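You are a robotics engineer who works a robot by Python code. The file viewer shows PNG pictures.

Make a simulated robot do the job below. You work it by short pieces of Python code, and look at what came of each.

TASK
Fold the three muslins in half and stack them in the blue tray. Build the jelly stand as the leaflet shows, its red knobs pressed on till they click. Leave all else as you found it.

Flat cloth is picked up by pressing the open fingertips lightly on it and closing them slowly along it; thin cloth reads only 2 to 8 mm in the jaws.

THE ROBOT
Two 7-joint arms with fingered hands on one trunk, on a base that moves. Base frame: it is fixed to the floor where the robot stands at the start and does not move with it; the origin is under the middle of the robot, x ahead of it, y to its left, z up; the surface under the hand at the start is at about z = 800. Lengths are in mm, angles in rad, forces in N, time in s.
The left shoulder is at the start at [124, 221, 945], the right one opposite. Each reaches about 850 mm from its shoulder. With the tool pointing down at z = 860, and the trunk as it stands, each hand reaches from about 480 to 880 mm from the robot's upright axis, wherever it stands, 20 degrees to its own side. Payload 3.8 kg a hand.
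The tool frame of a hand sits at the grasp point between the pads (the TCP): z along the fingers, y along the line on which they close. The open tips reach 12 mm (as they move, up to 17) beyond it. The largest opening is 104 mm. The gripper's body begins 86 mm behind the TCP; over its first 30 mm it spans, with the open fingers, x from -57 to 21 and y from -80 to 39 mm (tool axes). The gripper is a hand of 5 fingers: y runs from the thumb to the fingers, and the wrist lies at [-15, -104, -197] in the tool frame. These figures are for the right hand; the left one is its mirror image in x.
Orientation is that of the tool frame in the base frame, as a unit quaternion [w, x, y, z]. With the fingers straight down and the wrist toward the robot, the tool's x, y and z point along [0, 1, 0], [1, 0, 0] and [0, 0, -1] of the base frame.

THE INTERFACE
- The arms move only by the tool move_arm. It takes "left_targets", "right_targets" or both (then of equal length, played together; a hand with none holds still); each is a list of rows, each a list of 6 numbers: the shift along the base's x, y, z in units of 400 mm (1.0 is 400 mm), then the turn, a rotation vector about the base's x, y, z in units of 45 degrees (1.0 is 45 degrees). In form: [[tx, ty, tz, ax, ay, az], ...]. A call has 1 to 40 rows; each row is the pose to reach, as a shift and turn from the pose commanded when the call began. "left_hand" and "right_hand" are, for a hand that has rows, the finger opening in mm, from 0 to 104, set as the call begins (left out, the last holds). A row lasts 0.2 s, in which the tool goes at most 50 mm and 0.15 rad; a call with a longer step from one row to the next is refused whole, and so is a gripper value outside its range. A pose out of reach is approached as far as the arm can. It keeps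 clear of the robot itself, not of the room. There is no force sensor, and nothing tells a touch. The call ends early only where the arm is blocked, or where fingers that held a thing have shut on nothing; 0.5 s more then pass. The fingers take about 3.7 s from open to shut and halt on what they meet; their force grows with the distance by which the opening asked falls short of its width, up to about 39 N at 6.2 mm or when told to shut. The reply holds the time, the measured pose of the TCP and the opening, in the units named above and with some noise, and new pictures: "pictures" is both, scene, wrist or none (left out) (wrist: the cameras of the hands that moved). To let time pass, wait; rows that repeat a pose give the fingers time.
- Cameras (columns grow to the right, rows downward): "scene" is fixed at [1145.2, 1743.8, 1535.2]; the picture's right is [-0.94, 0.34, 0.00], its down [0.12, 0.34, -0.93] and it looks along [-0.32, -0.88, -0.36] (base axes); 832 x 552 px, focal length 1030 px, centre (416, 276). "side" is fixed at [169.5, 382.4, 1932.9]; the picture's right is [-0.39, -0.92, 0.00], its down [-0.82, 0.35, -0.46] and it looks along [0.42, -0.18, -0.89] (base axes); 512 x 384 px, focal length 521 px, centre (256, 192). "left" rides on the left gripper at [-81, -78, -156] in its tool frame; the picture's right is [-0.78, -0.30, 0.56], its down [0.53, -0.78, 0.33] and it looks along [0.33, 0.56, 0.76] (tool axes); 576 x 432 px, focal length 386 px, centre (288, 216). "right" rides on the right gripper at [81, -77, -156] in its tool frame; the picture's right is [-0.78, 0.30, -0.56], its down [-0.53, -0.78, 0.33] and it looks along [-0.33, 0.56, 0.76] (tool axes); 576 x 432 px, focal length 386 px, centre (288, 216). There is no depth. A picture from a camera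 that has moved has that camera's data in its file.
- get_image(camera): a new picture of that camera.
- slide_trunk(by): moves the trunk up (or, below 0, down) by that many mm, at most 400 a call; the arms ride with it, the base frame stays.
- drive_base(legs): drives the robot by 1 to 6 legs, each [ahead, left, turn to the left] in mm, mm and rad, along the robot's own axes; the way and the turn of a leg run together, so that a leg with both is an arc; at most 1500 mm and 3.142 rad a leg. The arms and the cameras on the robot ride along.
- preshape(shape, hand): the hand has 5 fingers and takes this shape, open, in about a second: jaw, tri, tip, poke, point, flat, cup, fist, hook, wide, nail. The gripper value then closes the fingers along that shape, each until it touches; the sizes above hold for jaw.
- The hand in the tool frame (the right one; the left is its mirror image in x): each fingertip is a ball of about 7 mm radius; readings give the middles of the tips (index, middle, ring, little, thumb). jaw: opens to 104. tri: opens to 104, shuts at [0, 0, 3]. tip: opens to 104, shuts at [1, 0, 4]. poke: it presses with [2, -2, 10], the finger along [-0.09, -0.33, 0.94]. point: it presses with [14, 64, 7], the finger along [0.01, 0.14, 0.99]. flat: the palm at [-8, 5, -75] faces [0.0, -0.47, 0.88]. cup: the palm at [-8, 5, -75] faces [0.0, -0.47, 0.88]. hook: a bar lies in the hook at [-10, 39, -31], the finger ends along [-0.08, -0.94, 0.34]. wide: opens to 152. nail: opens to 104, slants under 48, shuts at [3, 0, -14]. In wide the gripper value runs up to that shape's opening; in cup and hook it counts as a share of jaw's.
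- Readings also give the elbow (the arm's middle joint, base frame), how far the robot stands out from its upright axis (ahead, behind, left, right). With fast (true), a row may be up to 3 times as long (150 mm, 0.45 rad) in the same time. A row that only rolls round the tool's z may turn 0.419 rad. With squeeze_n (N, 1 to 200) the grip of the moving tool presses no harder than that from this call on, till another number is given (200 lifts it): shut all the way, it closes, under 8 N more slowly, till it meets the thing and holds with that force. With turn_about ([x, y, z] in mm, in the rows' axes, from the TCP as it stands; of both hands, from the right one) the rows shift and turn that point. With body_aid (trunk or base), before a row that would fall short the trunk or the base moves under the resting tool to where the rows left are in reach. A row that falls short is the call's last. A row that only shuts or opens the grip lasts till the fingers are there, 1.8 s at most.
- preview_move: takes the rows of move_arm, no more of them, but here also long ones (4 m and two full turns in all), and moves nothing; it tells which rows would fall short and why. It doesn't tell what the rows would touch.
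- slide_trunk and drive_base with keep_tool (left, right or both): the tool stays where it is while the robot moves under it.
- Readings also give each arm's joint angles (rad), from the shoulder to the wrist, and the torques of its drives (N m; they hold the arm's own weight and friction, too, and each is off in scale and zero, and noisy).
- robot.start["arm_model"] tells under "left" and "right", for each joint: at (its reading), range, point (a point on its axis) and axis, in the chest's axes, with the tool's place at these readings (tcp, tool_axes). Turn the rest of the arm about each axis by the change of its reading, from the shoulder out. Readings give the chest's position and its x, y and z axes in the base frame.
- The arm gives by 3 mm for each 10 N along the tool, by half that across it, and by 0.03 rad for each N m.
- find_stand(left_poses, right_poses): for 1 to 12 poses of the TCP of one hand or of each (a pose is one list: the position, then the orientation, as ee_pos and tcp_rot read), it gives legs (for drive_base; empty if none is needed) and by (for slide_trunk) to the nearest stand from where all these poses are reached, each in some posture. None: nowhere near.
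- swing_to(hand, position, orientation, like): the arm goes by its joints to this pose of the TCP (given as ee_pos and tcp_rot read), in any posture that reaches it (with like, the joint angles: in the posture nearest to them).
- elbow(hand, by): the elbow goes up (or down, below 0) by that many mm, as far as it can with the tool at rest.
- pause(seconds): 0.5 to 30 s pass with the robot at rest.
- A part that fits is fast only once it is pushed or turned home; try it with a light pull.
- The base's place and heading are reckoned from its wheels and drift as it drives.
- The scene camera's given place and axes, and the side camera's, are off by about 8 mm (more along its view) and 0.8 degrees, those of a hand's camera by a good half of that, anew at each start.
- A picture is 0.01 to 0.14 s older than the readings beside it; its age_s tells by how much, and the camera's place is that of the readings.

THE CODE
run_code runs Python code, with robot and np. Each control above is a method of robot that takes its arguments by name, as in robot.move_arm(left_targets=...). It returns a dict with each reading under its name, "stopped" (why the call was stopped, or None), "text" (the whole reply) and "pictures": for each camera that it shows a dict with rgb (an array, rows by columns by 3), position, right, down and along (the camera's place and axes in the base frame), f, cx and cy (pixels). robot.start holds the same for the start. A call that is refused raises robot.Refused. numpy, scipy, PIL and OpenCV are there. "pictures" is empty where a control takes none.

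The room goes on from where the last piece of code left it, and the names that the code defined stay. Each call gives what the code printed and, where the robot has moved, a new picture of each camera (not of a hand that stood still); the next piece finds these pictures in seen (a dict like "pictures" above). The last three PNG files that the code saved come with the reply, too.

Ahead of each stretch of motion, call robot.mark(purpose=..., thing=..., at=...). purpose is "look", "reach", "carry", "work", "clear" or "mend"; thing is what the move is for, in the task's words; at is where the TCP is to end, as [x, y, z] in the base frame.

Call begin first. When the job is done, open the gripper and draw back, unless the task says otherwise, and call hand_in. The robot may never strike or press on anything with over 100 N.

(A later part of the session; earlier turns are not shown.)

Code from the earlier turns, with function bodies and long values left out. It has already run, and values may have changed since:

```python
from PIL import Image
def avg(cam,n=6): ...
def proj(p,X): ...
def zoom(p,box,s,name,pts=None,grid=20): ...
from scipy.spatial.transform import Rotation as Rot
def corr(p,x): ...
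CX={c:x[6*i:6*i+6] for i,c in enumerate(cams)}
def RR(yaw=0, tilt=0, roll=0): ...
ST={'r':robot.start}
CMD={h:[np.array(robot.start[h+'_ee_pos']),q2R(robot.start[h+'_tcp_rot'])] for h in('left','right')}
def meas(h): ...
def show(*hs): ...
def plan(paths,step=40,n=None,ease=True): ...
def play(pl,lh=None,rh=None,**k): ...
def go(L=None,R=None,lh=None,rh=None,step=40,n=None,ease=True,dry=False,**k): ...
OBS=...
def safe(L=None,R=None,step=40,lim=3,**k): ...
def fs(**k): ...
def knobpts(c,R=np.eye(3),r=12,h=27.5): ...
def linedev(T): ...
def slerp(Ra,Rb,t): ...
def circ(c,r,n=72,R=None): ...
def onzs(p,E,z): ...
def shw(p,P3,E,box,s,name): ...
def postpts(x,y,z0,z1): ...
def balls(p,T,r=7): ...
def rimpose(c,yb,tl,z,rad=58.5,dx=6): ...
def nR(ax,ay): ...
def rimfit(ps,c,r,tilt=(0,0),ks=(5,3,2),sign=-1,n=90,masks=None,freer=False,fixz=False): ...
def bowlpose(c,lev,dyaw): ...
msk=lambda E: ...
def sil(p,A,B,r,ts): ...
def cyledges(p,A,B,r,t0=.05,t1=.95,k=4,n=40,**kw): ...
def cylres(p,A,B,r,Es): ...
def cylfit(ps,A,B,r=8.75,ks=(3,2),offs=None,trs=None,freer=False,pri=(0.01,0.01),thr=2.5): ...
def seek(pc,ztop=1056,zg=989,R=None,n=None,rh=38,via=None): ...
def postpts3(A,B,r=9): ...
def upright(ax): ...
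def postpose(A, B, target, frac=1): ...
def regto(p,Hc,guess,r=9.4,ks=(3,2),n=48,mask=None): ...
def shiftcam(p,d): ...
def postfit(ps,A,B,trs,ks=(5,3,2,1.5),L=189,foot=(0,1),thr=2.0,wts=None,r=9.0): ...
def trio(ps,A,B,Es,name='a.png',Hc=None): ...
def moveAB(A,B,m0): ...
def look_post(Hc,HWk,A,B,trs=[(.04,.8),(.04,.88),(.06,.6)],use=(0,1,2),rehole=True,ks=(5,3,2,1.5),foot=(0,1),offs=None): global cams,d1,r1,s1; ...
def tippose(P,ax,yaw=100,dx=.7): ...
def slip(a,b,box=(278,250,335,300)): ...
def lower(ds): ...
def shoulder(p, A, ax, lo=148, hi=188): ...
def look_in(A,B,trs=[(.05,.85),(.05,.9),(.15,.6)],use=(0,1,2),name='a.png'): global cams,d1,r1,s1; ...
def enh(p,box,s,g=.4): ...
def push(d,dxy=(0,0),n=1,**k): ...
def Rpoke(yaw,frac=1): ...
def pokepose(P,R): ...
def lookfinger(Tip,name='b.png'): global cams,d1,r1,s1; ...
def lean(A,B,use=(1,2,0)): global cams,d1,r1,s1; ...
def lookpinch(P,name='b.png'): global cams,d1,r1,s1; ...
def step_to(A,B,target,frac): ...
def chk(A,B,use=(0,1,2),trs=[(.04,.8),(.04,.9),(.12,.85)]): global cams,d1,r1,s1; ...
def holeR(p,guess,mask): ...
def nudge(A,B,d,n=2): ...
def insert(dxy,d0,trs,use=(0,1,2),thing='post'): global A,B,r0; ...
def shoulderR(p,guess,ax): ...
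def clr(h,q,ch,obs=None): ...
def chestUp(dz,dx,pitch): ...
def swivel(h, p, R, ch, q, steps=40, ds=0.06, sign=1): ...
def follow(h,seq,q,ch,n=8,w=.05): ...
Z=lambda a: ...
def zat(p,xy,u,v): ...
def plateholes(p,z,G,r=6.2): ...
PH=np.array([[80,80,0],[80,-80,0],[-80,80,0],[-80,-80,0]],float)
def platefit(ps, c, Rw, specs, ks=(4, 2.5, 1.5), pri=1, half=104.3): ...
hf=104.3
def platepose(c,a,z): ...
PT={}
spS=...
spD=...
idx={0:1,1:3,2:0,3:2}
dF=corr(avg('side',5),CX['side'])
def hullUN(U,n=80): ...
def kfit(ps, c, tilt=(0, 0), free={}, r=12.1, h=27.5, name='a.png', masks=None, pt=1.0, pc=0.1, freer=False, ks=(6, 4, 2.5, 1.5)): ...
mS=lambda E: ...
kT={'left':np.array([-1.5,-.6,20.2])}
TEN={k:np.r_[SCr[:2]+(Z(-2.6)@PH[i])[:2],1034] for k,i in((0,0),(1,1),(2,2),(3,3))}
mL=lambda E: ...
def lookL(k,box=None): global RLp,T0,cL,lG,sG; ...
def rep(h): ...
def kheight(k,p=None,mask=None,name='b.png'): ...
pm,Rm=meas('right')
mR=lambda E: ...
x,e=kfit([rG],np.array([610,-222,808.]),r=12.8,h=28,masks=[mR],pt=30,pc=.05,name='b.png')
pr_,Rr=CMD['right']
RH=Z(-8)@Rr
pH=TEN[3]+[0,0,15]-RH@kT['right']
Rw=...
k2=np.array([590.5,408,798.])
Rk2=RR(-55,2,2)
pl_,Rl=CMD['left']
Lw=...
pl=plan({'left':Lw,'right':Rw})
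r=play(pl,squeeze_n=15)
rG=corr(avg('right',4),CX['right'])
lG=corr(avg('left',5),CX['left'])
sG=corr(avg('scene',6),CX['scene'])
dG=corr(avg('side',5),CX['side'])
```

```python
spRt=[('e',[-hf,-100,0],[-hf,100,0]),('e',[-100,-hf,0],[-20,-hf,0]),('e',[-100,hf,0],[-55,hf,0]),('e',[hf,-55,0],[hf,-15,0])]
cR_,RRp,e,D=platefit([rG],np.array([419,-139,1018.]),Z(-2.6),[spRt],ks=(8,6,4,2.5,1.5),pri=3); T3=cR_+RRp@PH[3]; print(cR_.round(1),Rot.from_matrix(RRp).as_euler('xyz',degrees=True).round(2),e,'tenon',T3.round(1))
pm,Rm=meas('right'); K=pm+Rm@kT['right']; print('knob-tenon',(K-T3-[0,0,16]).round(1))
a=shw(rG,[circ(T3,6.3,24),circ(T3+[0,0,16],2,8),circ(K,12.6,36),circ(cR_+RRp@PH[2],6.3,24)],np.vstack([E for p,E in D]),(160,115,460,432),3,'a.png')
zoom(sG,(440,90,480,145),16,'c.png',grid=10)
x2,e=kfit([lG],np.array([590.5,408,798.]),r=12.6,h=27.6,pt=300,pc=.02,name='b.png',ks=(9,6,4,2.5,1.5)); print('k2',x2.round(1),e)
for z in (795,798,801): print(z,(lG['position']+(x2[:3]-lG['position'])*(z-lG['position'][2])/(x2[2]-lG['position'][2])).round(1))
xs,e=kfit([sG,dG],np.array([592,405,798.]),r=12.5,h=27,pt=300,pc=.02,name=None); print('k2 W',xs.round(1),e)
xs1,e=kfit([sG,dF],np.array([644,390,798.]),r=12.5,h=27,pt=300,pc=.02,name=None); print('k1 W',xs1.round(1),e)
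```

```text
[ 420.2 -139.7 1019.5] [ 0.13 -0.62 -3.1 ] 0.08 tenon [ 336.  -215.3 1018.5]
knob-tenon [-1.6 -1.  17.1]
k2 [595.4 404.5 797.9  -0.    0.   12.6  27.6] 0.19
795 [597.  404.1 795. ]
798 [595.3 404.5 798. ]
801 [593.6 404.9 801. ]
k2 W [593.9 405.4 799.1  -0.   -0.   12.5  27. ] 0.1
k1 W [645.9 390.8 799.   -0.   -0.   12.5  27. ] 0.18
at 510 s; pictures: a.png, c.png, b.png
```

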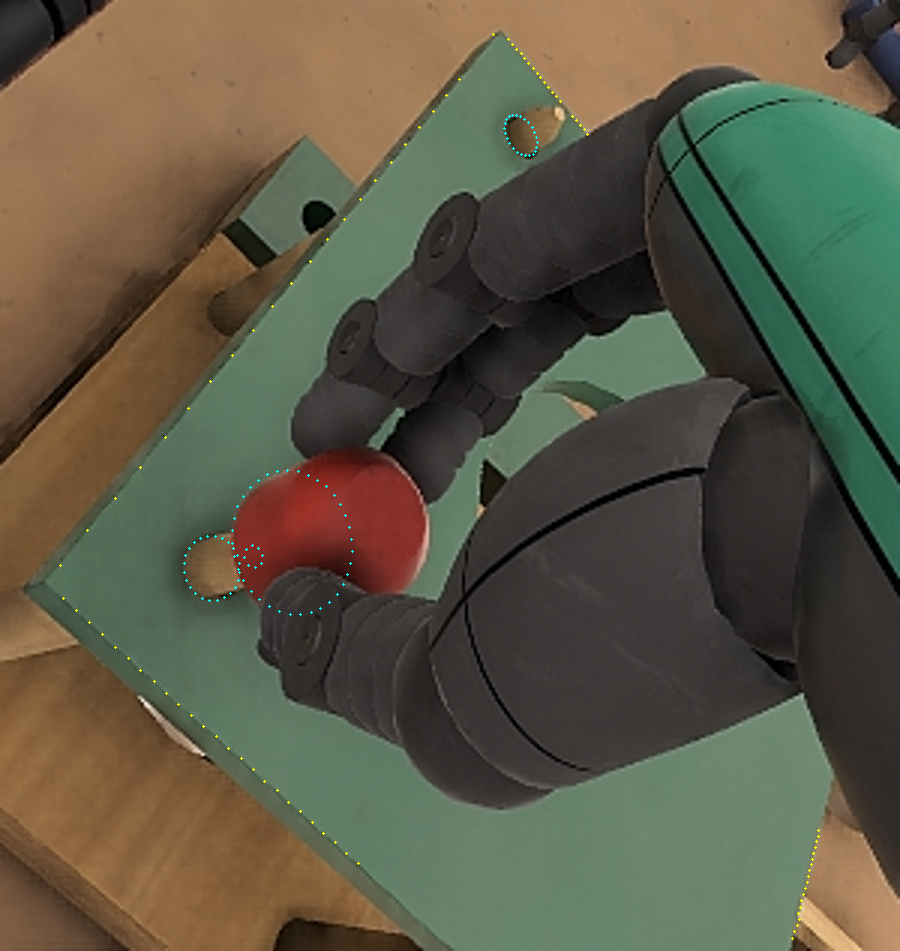

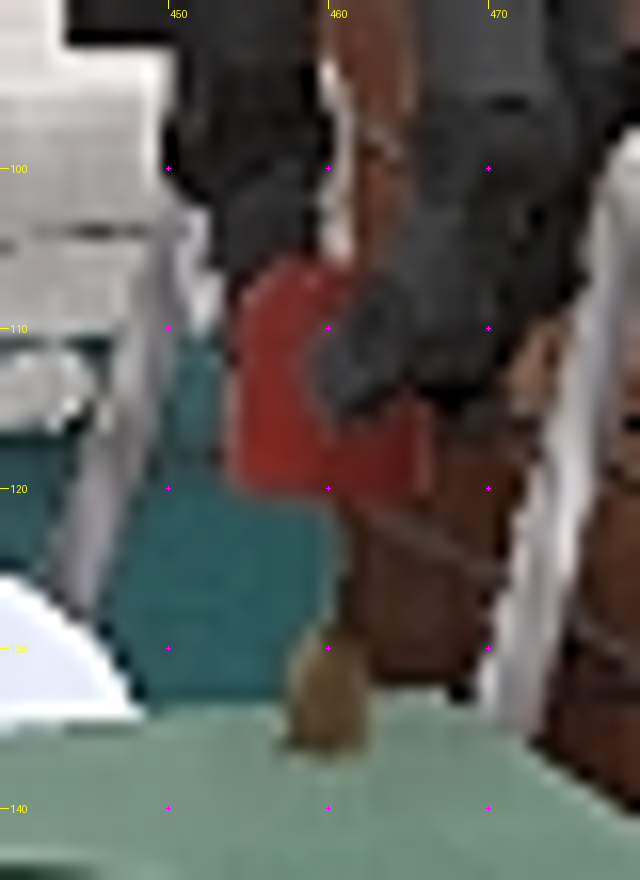

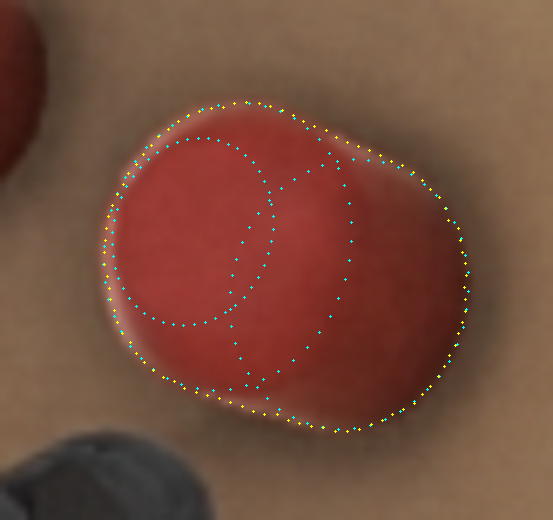

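```python
pr_,Rr=CMD['right']; k2=np.array([595.,404.6,798.5]); pk=k2-Rk2@[0,-1,21.3]+[.5,0,0]
robot.mark(purpose='reach',thing='red knob',at=list(pk))
r=go(L=[(pk+[-.5,.5,24],Rk2),(pk,Rk2)],R=[(pr_+[1,1.2,-8],Rr),(pr_+[1.2,1.5,-16],Rr)],n=5); show('left','right')
def lookR(k=3):
    global rG,sG,cR_,RRp,T3
    rG=corr(avg('right',4),CX['right']); sG=corr(avg('scene',6),CX['scene'])
    cR_,RRp,e,D=platefit([rG],cR_,RRp,[spRt],ks=(5,4,2.5,1.5),pri=3); T3=cR_+RRp@PH[k]; print('plate',cR_.round(1),Rot.from_matrix(RRp).as_euler('xyz',degrees=True).round(2),e,'tenon',T3.round(1))
    pm,Rm=meas('right'); K=pm+Rm@kT['right']; print('knob-tenon',(K-T3-[0,0,16]).round(1))
    a=shw(rG,[circ(T3,6.3,24),circ(T3+[0,0,16],2,8),circ(K,12.6,36)],None,(205,240,325,340),7,None)
    u,v=proj(sG,np.r_[PT[k][:2],1030]); b=Image.fromarray(sG['rgb']).crop((int(u)-20,int(v)-26,int(u)+20,int(v)+18)).resize((636,700),Image.BICUBIC)
    o=Image.new('RGB',(1476,700)); o.paste(a,(0,0)); o.paste(b,(840,0)); o.save('a.png')
PT[3]=np.array([339.6,-225,1021.])
lookR()
lG=corr(avg('left',4),CX['left']); p0,R=meas('left'); T=np.array(ST['r']['left_fingertips'])@R.T+p0
shw(lG,balls(lG,T[[0,1,4]])+[knobpts(k2,r=12.6)],None,(220,190,380,380),4,'b.png')
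x2,e=kfit([lG],k2,r=12.6,h=27.6,pt=300,pc=.05,name=None); print('k2',x2.round(1),e,R.T@(x2[:3]+[0,0,17]-p0))
```

```text
left [594.3 404.1 820.6] ypr [-55.    2.3   1.8] gap 44.3 dev [-0.7  0.1  0.8] q [0.89, 1.199, -0.569, 1.485, 1.782, -1.199, -0.932] tq [8.73, 5.92, 12.02, 2.31, 0.64, 0.32, -0.06] elbow [208.1, 509.1, 992.1]
right [ 334.3 -214.3 1057.7] ypr [100.3  -0.   -2.8] gap 16.4 dev [-0.4 -0.1  1. ] q [2.342, 1.593, -1.459, 2.244, 2.506, -1.634, -0.853] tq [4.31, -3.04, 4.92, -2.31, 0.5, 0.57, -0.25] elbow [136.9, -492.1, 1087.1]
base [39.7, 20.1, 0.001] chest [78.0, 21.5, 1081.6] t 511.8
plate [ 418.  -140.3 1020.9] [-0.61 -0.26 -2.66] 0.14 tenon [ 334.3 -216.5 1021.4]
knob-tenon [ 0.9  1.9 -1.3]
k2 [595.4 404.5 797.5  -0.   -0.   12.6  27.6] 0.24 [0.9327964  0.1099083  6.14604028]
at 512 s; pictures: scene, right, left, side, a.png, b.png
```

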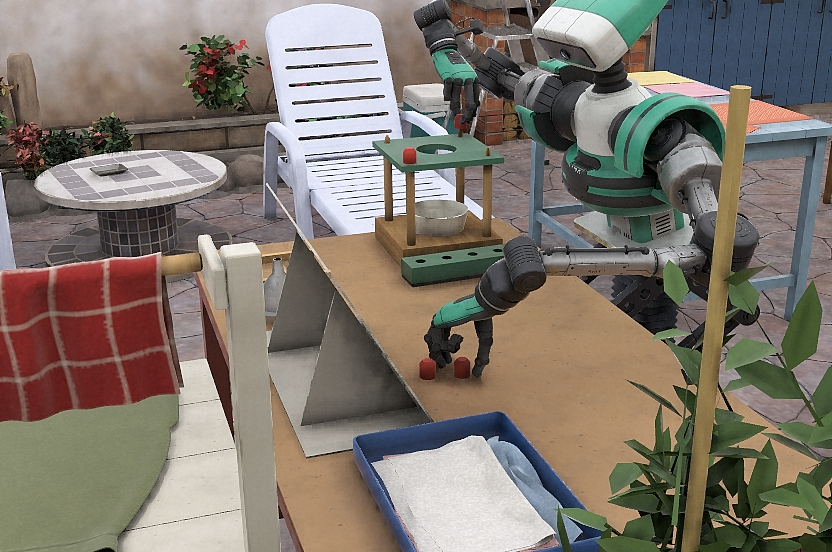

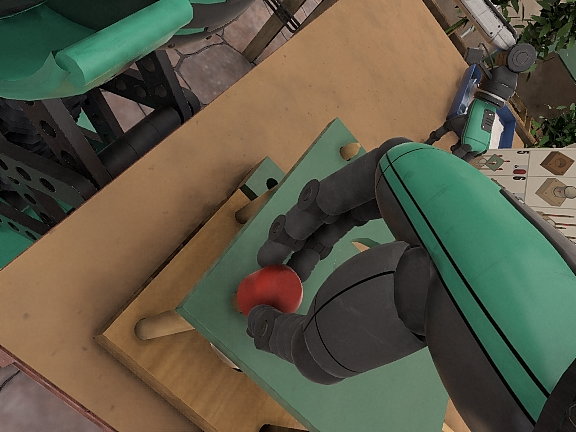

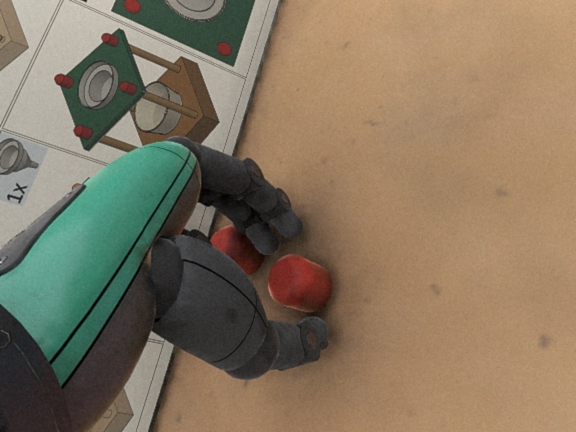

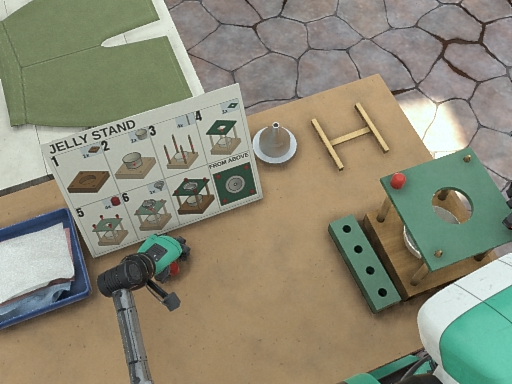

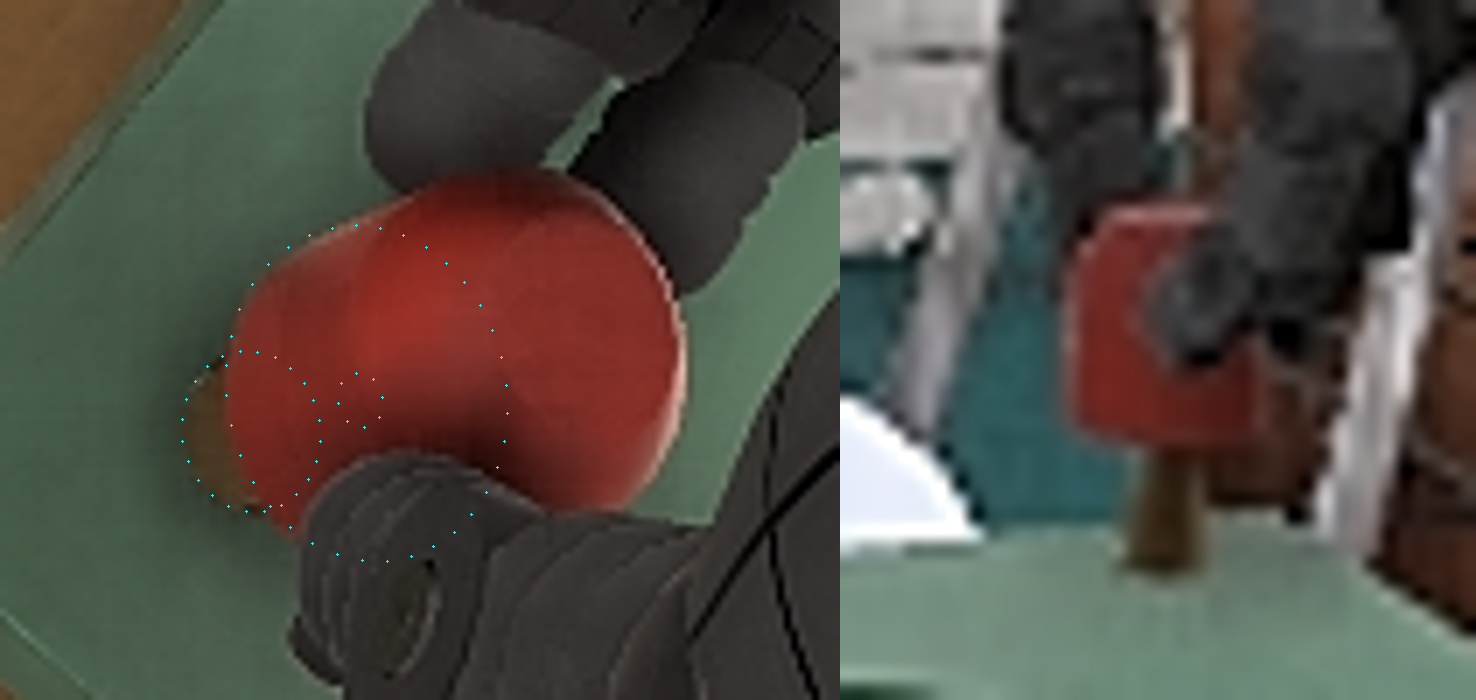

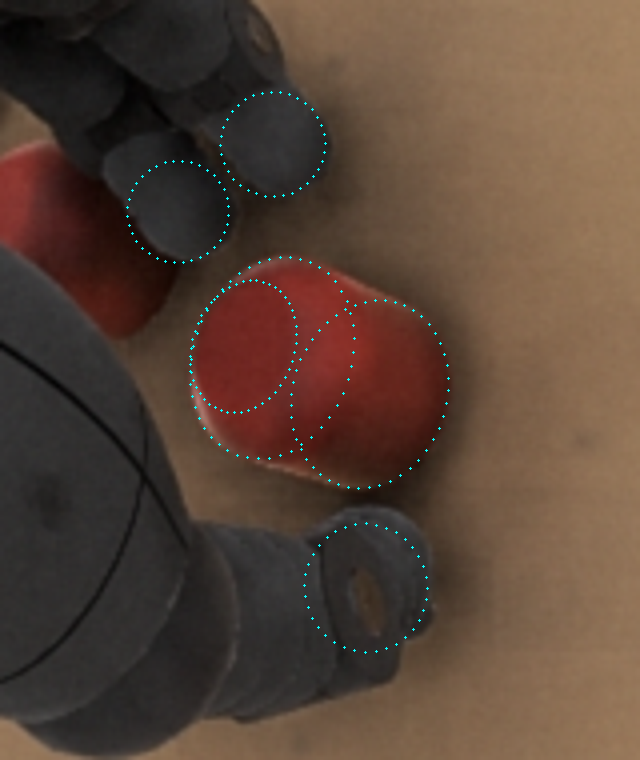

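```python
r0=ST['r']; pl_,Rl=CMD['left']; pr_,Rr=CMD['right']
robot.mark(purpose='work',thing='red knob',at=list(pr_-[0,0,20]))
r=play({'right':[(pr_+[.4,.3,-d],Rr) for d in (2,5,9,13,17)],'left':[(pl_+[.3,.2,-1.3],Rl)]*5},lh=0,squeeze_n=15)
rep('left'); rep('right'); lookR(); kheight(3,mask=lambda E:(E[:,0]<458)|(E[:,1]>proj(sG,np.r_[PT[3][:2],1018])[1]))
```

```text
None left [594.6 404.2 819.1] dev [-0.7  0.   0.6] gap 19.1 F [ 0.2  0.1 -0.6] [[-8.9, 16.9, 3.8], [9.4, 13.4, 4.7], [0.3, -16.9, 1.8]]
None right [ 335.1 -213.8 1040.6] dev [0.  0.1 0.9] gap 16.4 F [ 1.2 -0.1 -1.2] [[9.1, 13.1, 3.8], [-7.9, 14.8, 3.7], [1.4, -19.6, 3.3]]
plate [ 416.9 -140.7 1020.7] [-0.54 -0.76 -3.3 ] 0.07 tenon [ 332.4 -215.9 1020.4]
knob-tenon [  3.6   1.8 -17.4]
knob 3 side -1.6  above plate 1.6 mm 0.05
at 513 s; pictures: scene, right, left, side, a.png, b.png
```

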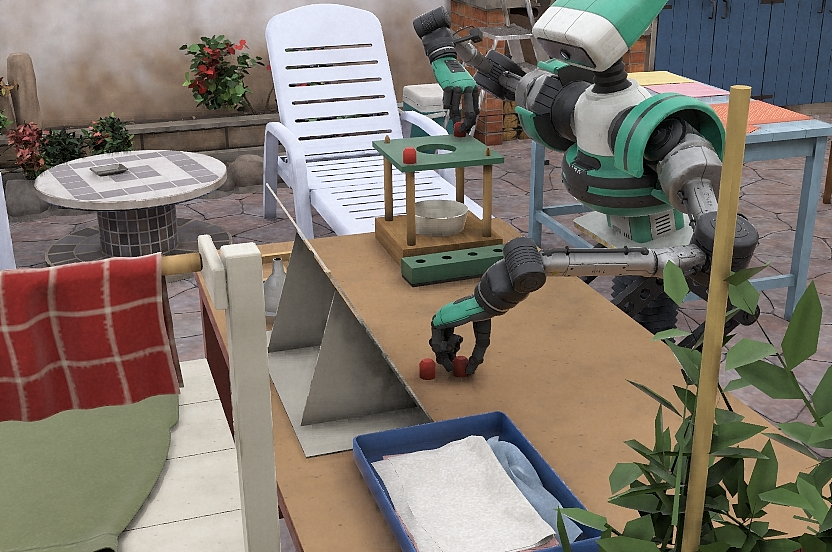

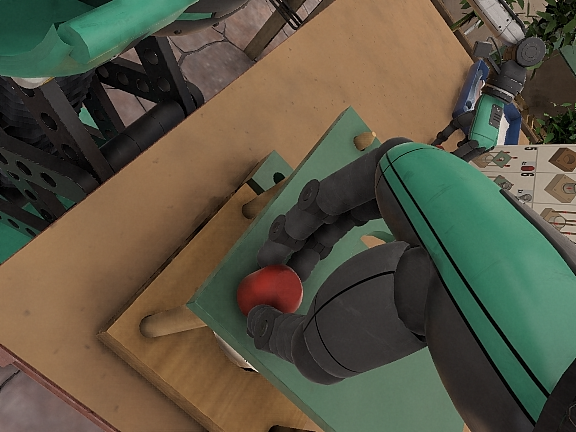

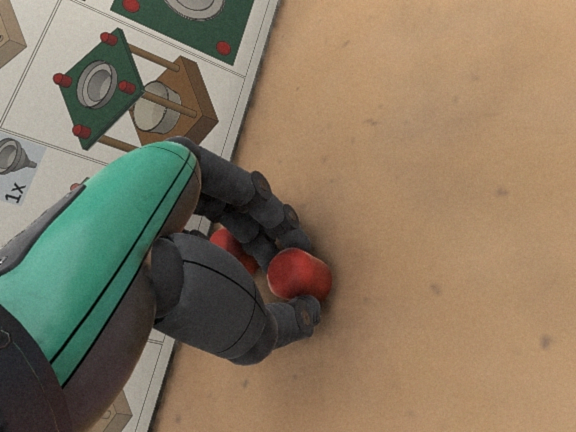

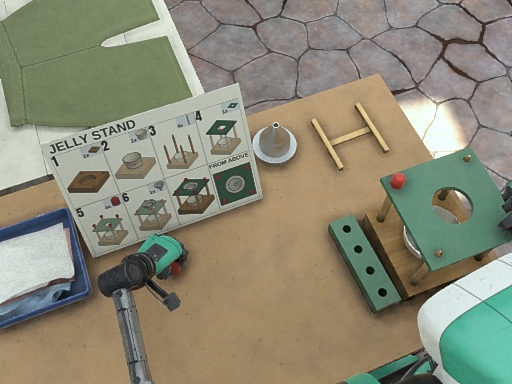

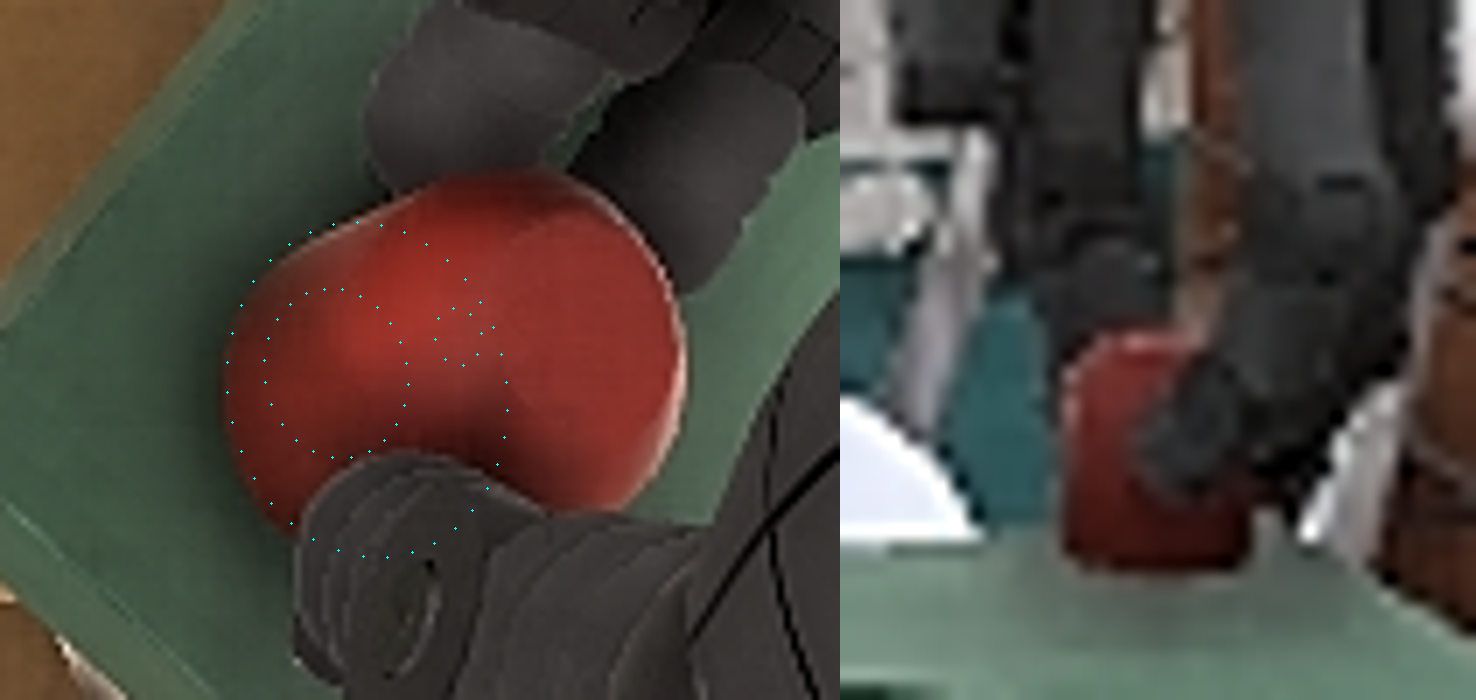

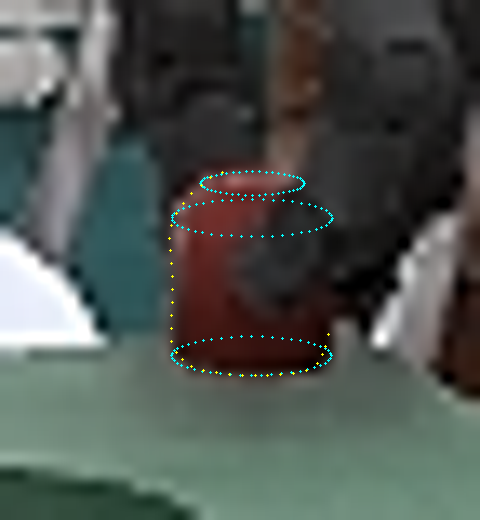

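```python
m3=lambda E:(E[:,0]<458)|(E[:,1]>proj(sG,np.r_[PT[3][:2],1017])[1])
pr_,Rr=CMD['right']
r=play({'right':[(pr_+[0,-.2,-d],Rr) for d in (1,3.5,7,10.5,13.5)]},rh=0,squeeze_n=30)
rep('right'); lookR(); kheight(3,mask=m3)
```

```text
None right [ 333.8 -213.7 1033.5] dev [-1.3  0.4  7.3] gap 13.2 F [-0.6 -1.  17. ] [[6.2, 8.0, 3.1], [-4.9, 13.2, 2.6], [1.6, -18.3, 3.5]]
plate [ 417.7 -140.8 1020.5] [-0.36 -0.8  -3.05] 0.09 tenon [ 333.6 -216.5 1019.9]
knob-tenon [  1.2   2.4 -24. ]
knob 3 side -3.3  above plate -0.4 mm 0.04
at 515 s; pictures: scene, right, side, a.png, b.png
```

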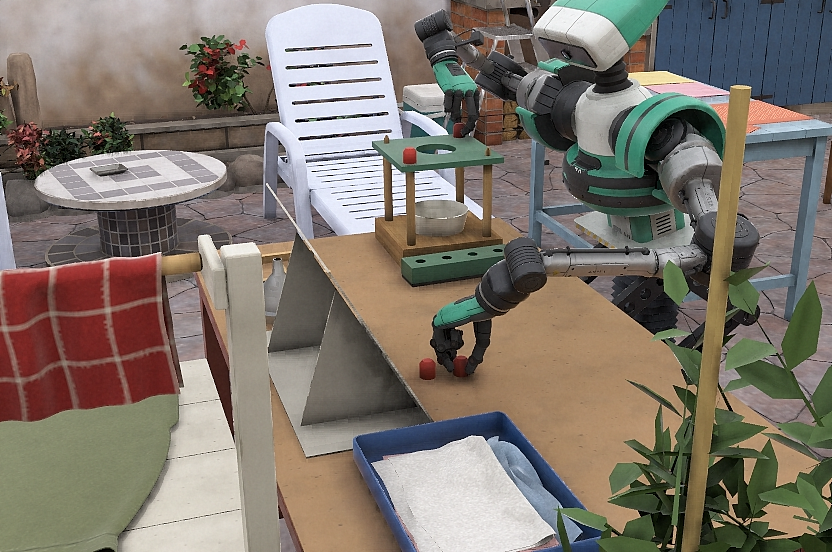

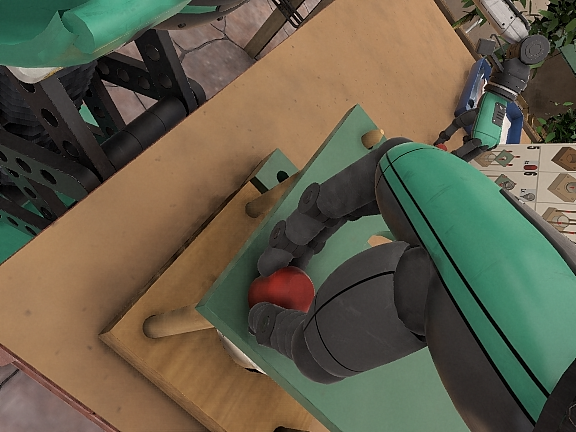

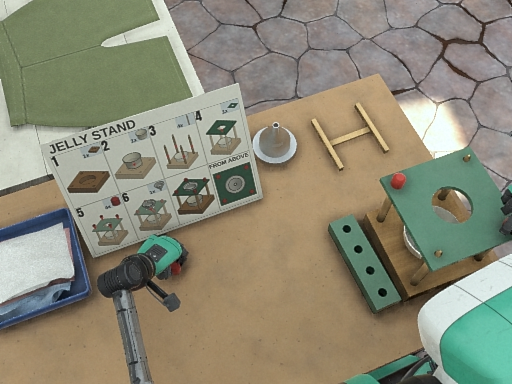

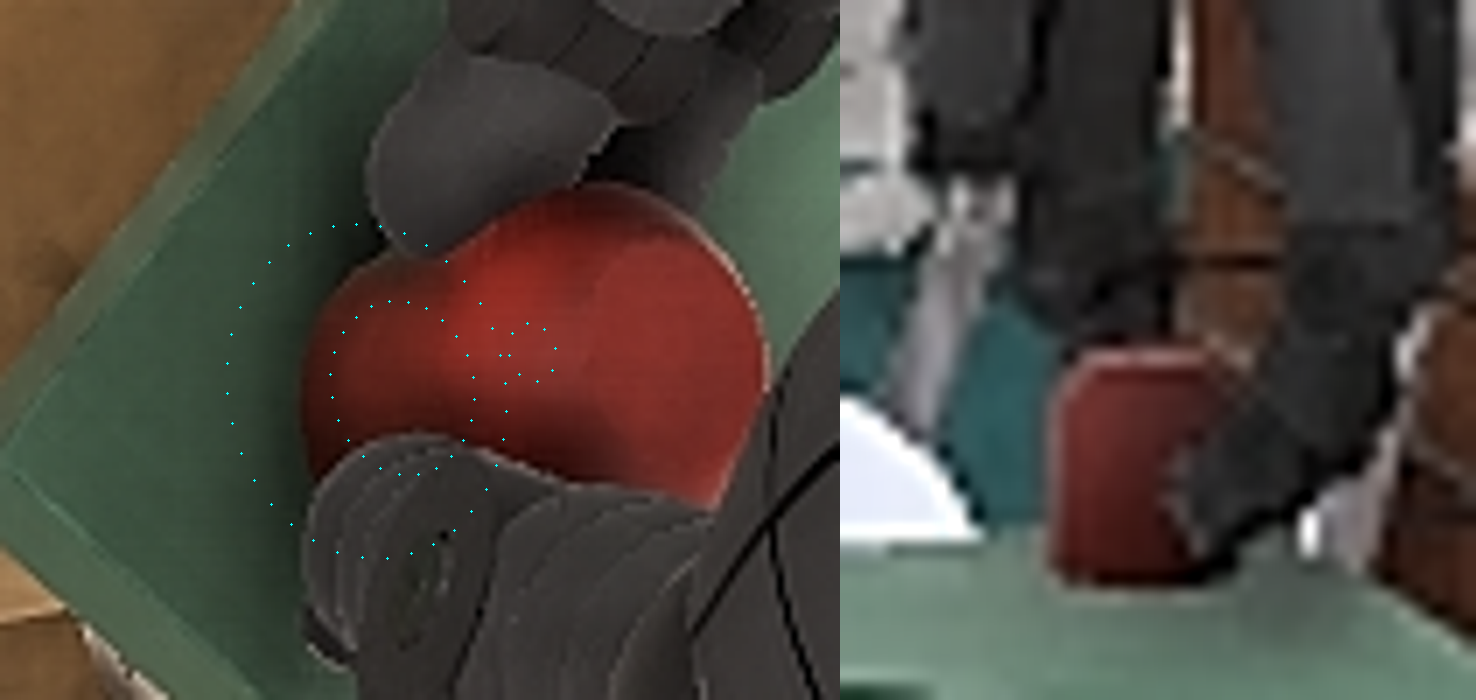

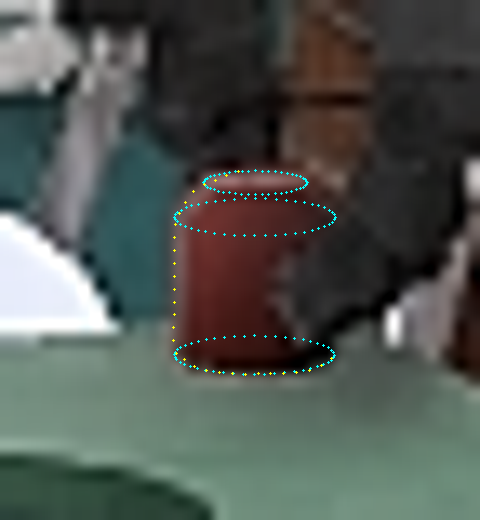

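```python
pr_,Rr=CMD['right']
r=play({'right':[(pr_+[-.8,0,-d],Rr) for d in (2.5,5)]})
dv=rep('right'); lookR(); kheight(3,mask=m3)
```

```text
None right [ 330.  -212.  1027.6] dev [-4.3  2.1  6.4] gap 6.3 F [-6.8  3.5 12.8] [[3.4, 6.3, 3.3], [-7.6, 2.9, -0.2], [5.6, -0.1, -2.1]]
plate [ 419.9 -136.7 1016.9] [-0.3  -1.21 -1.55] 0.05 tenon [ 337.8 -214.5 1015.6]
knob-tenon [ -6.9   2.2 -25.6]
knob 3 side -9.6  above plate 2.5 mm 0.08
at 516 s; pictures: scene, right, side, a.png, b.png
```

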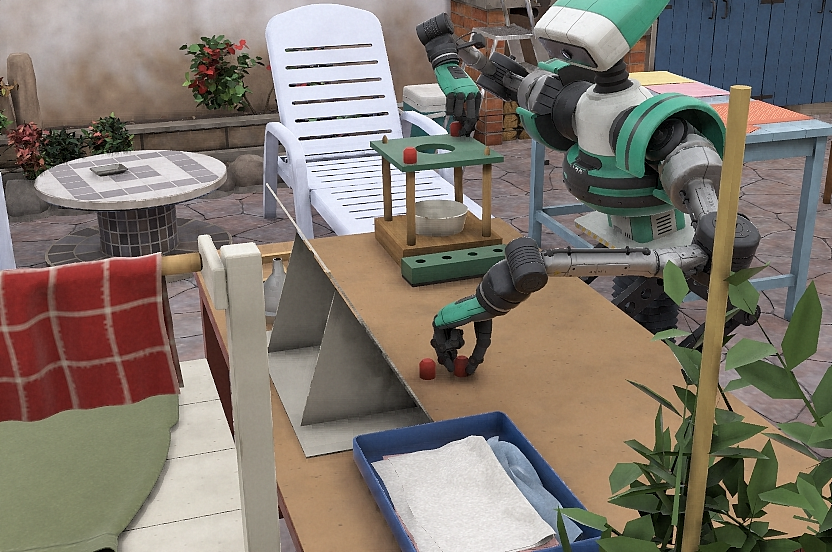

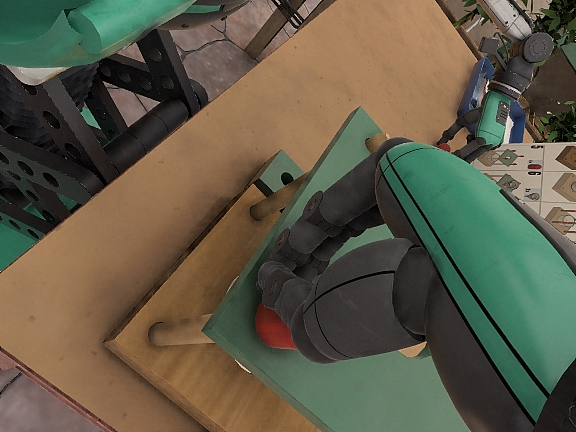

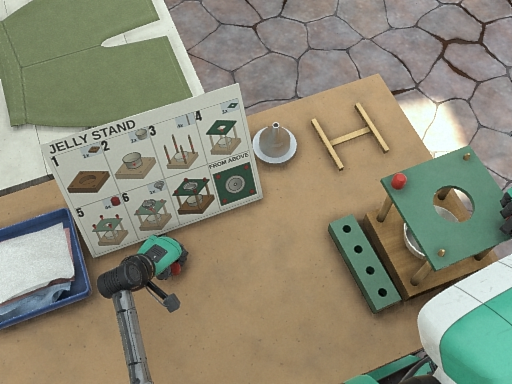

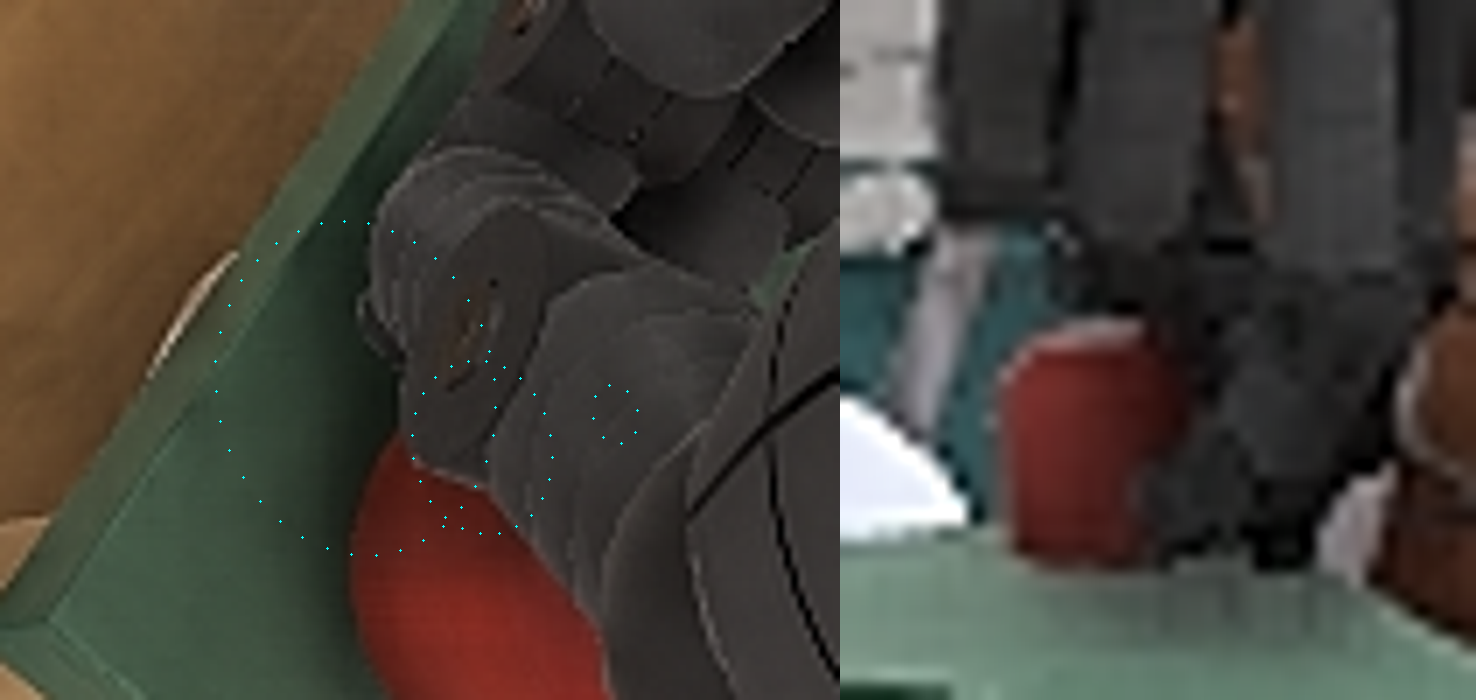

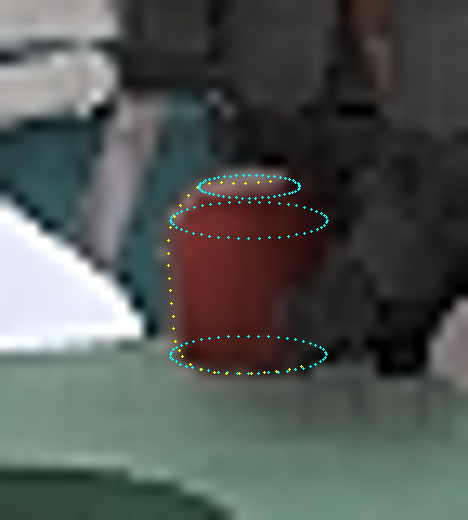

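```python
robot.mark(purpose='mend',thing='red knob',at=[330,-212,1062])
pr_,Rr=CMD['right']
r=play({'right':[(np.array(p),Rr) for p in ([329,-211.5,1026.],[325,-209,1031.],[324,-208.5,1044.],[328,-211,1062.])]})
rep('right')
sG=corr(avg('scene',6),CX['scene']); dG=corr(avg('side',6),CX['side']); rG=corr(avg('right',4),CX['right'])
spD3=[s for s in spD if s[0]=='e']+[('c',None)]; spS3=[s for s in spS if s[0]=='e']+[('c',None)]
cW,RW,e,D=platefit([sG,dG],np.array([424,-149,1012.]),Z(88),[spS3,spD3],ks=(6,4,2.5,1.5)); print(cW.round(1),Rot.from_matrix(RW@Z(-87.2)).as_euler('xyz',degrees=True).round(2),e)
zoom(sG,(365,100,525,290),5,'a.png',grid=0)
o=Image.new('RGB',(1500,900)); o.paste(Image.fromarray(dF['rgb']).crop((362,135,512,315)).resize((750,900),Image.BICUBIC),(0,0)); o.paste(Image.fromarray(dG['rgb']).crop((362,135,512,315)).resize((750,900),Image.BICUBIC),(750,0)); o.save('b.png')
```

```text
STOPPED stopped in row 4 (right hand): the held thing left the tool; the commanded pose is now the measured one
right short by [-0.4 -0.5  1. ]
stopped in row 4 (right hand): the held thing left the tool; the commanded pose is now the measured one right [ 327.6 -211.5 1063. ] dev [0. 0. 0.] gap 0.0 F [ 0.3 -0.  -0.5] [[7.5, 2.8, 4.2], [-9.6, -8.7, -4.1], [-1.2, 7.6, -4.0]]
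[ 425.4 -152.1 1012.5] [-0.28 -0.01  2.41] 0.13
at 517 s; pictures: scene, right, side, a.png, b.png
```

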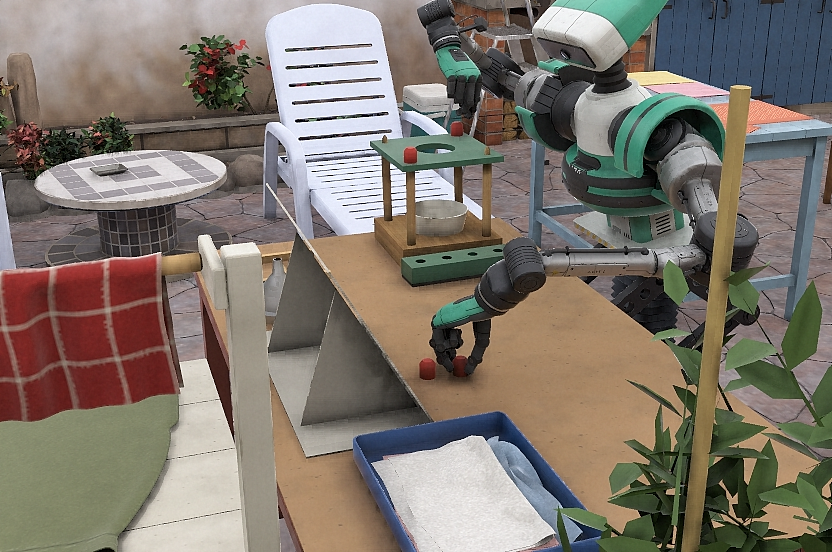

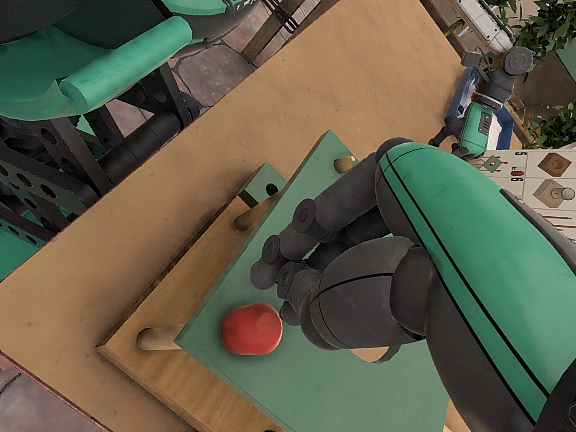

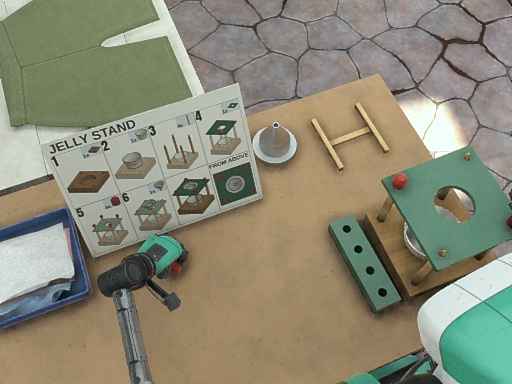

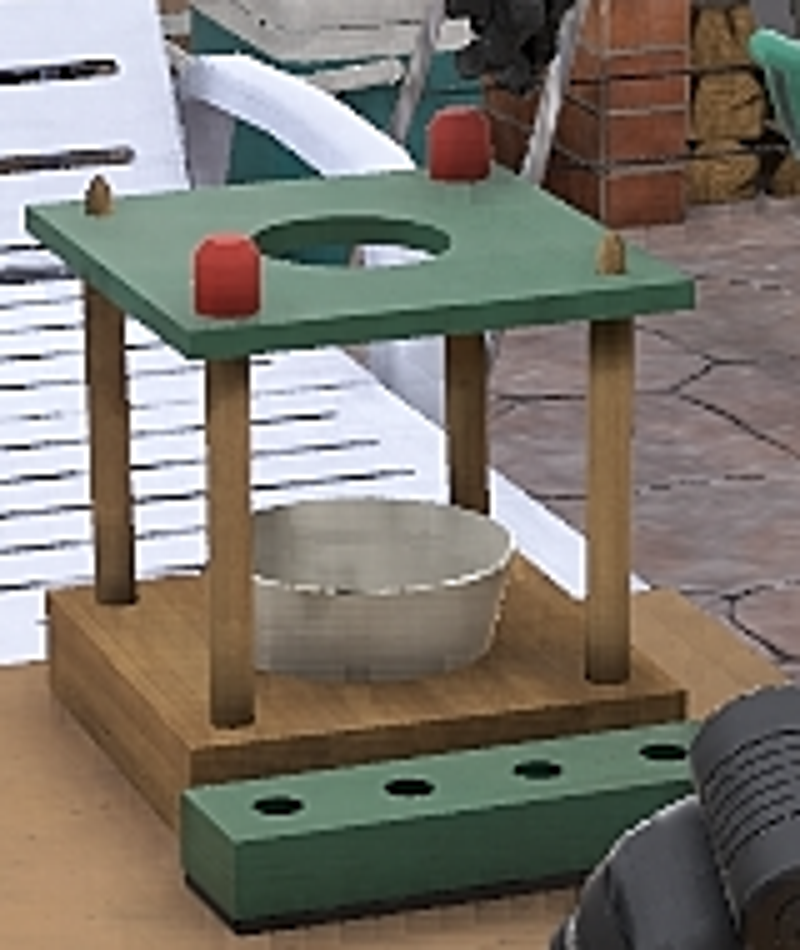

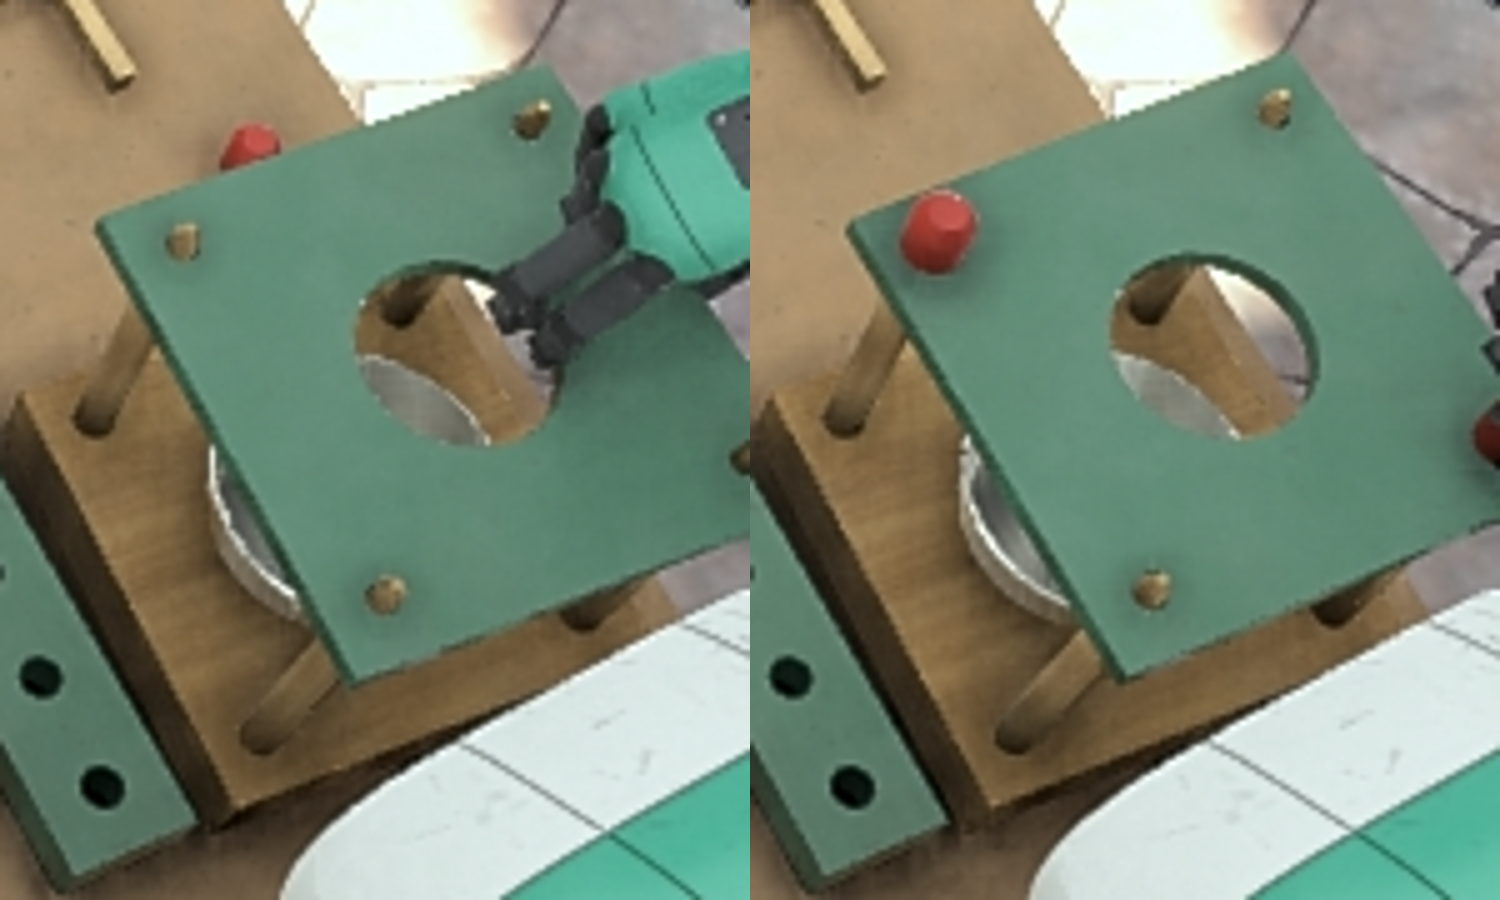

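```python
for k in range(4): PT[k]=cW+RW@PH[idx[k]]
print({k:v.round(1) for k,v in PT.items()})
al=lambda E:np.ones(len(E),bool)
kheight(0,mask=al,name=None); kheight(3,mask=al,name='b.png')
cR_,RRp,e,D=platefit([rG],np.array([422,-143,1019.]),Z(-.5),[spRt],ks=(8,6,4,2.5,1.5),pri=3); T3=cR_+RRp@PH[3]; print(cR_.round(1),Rot.from_matrix(RRp).as_euler('xyz',degrees=True).round(2),e,'tenon',T3.round(1))
x,e=kfit([rG],T3,r=12.6,h=27.6,pt=300,pc=.03,name='a.png',ks=(9,6,4,2.5,1.5)); print(x.round(1),e)
for z in (1017,1019,1021): print(z,(rG['position']+(x[:3]-rG['position'])*(z-rG['position'][2])/(x[2]-rG['position'][2])).round(1))
lG=corr(avg('left',4),CX['left']); pm,Rm=meas('left'); c0=np.array([597,402,798.]); U=proj(sG,knobpts(c0))
x,e=kfit([lG,sG],c0,free={1:(0,0)},masks=[mL,None],r=12.6,h=27.6,pc=.2,name='c.png'); print('left knob',x.round(2),np.degrees(x[3:5]).round(1),e)
```

```text
{0: array([ 505.9,  -72.6, 1012.1]), 1: array([ 504.8, -232.6, 1012.9]), 2: array([ 345.9,  -71.5, 1012. ]), 3: array([ 344.8, -231.5, 1012.8])}
knob 0 side 0.0  above plate 0.2 mm 0.04
knob 3 side -0.6  above plate 2.1 mm 0.08
[ 421.1 -144.3 1018.4] [ 0.67 -1.08 -1.08] 0.12 tenon [ 339.6 -222.8 1015.9]
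[ 339.2 -224.7 1020.4    0.    -0.    12.6   27.6] 0.24
1017 [ 340.6 -223.3 1017. ]
1019 [ 339.8 -224.1 1019. ]
1021 [ 338.9 -224.9 1021. ]
left knob [594.58 401.23 800.32  -0.04  -0.03  12.6   27.6   -0.42   1.02] [-2.1 -1.8] 0.15
at 517 s; pictures: b.png, a.png, c.png
```

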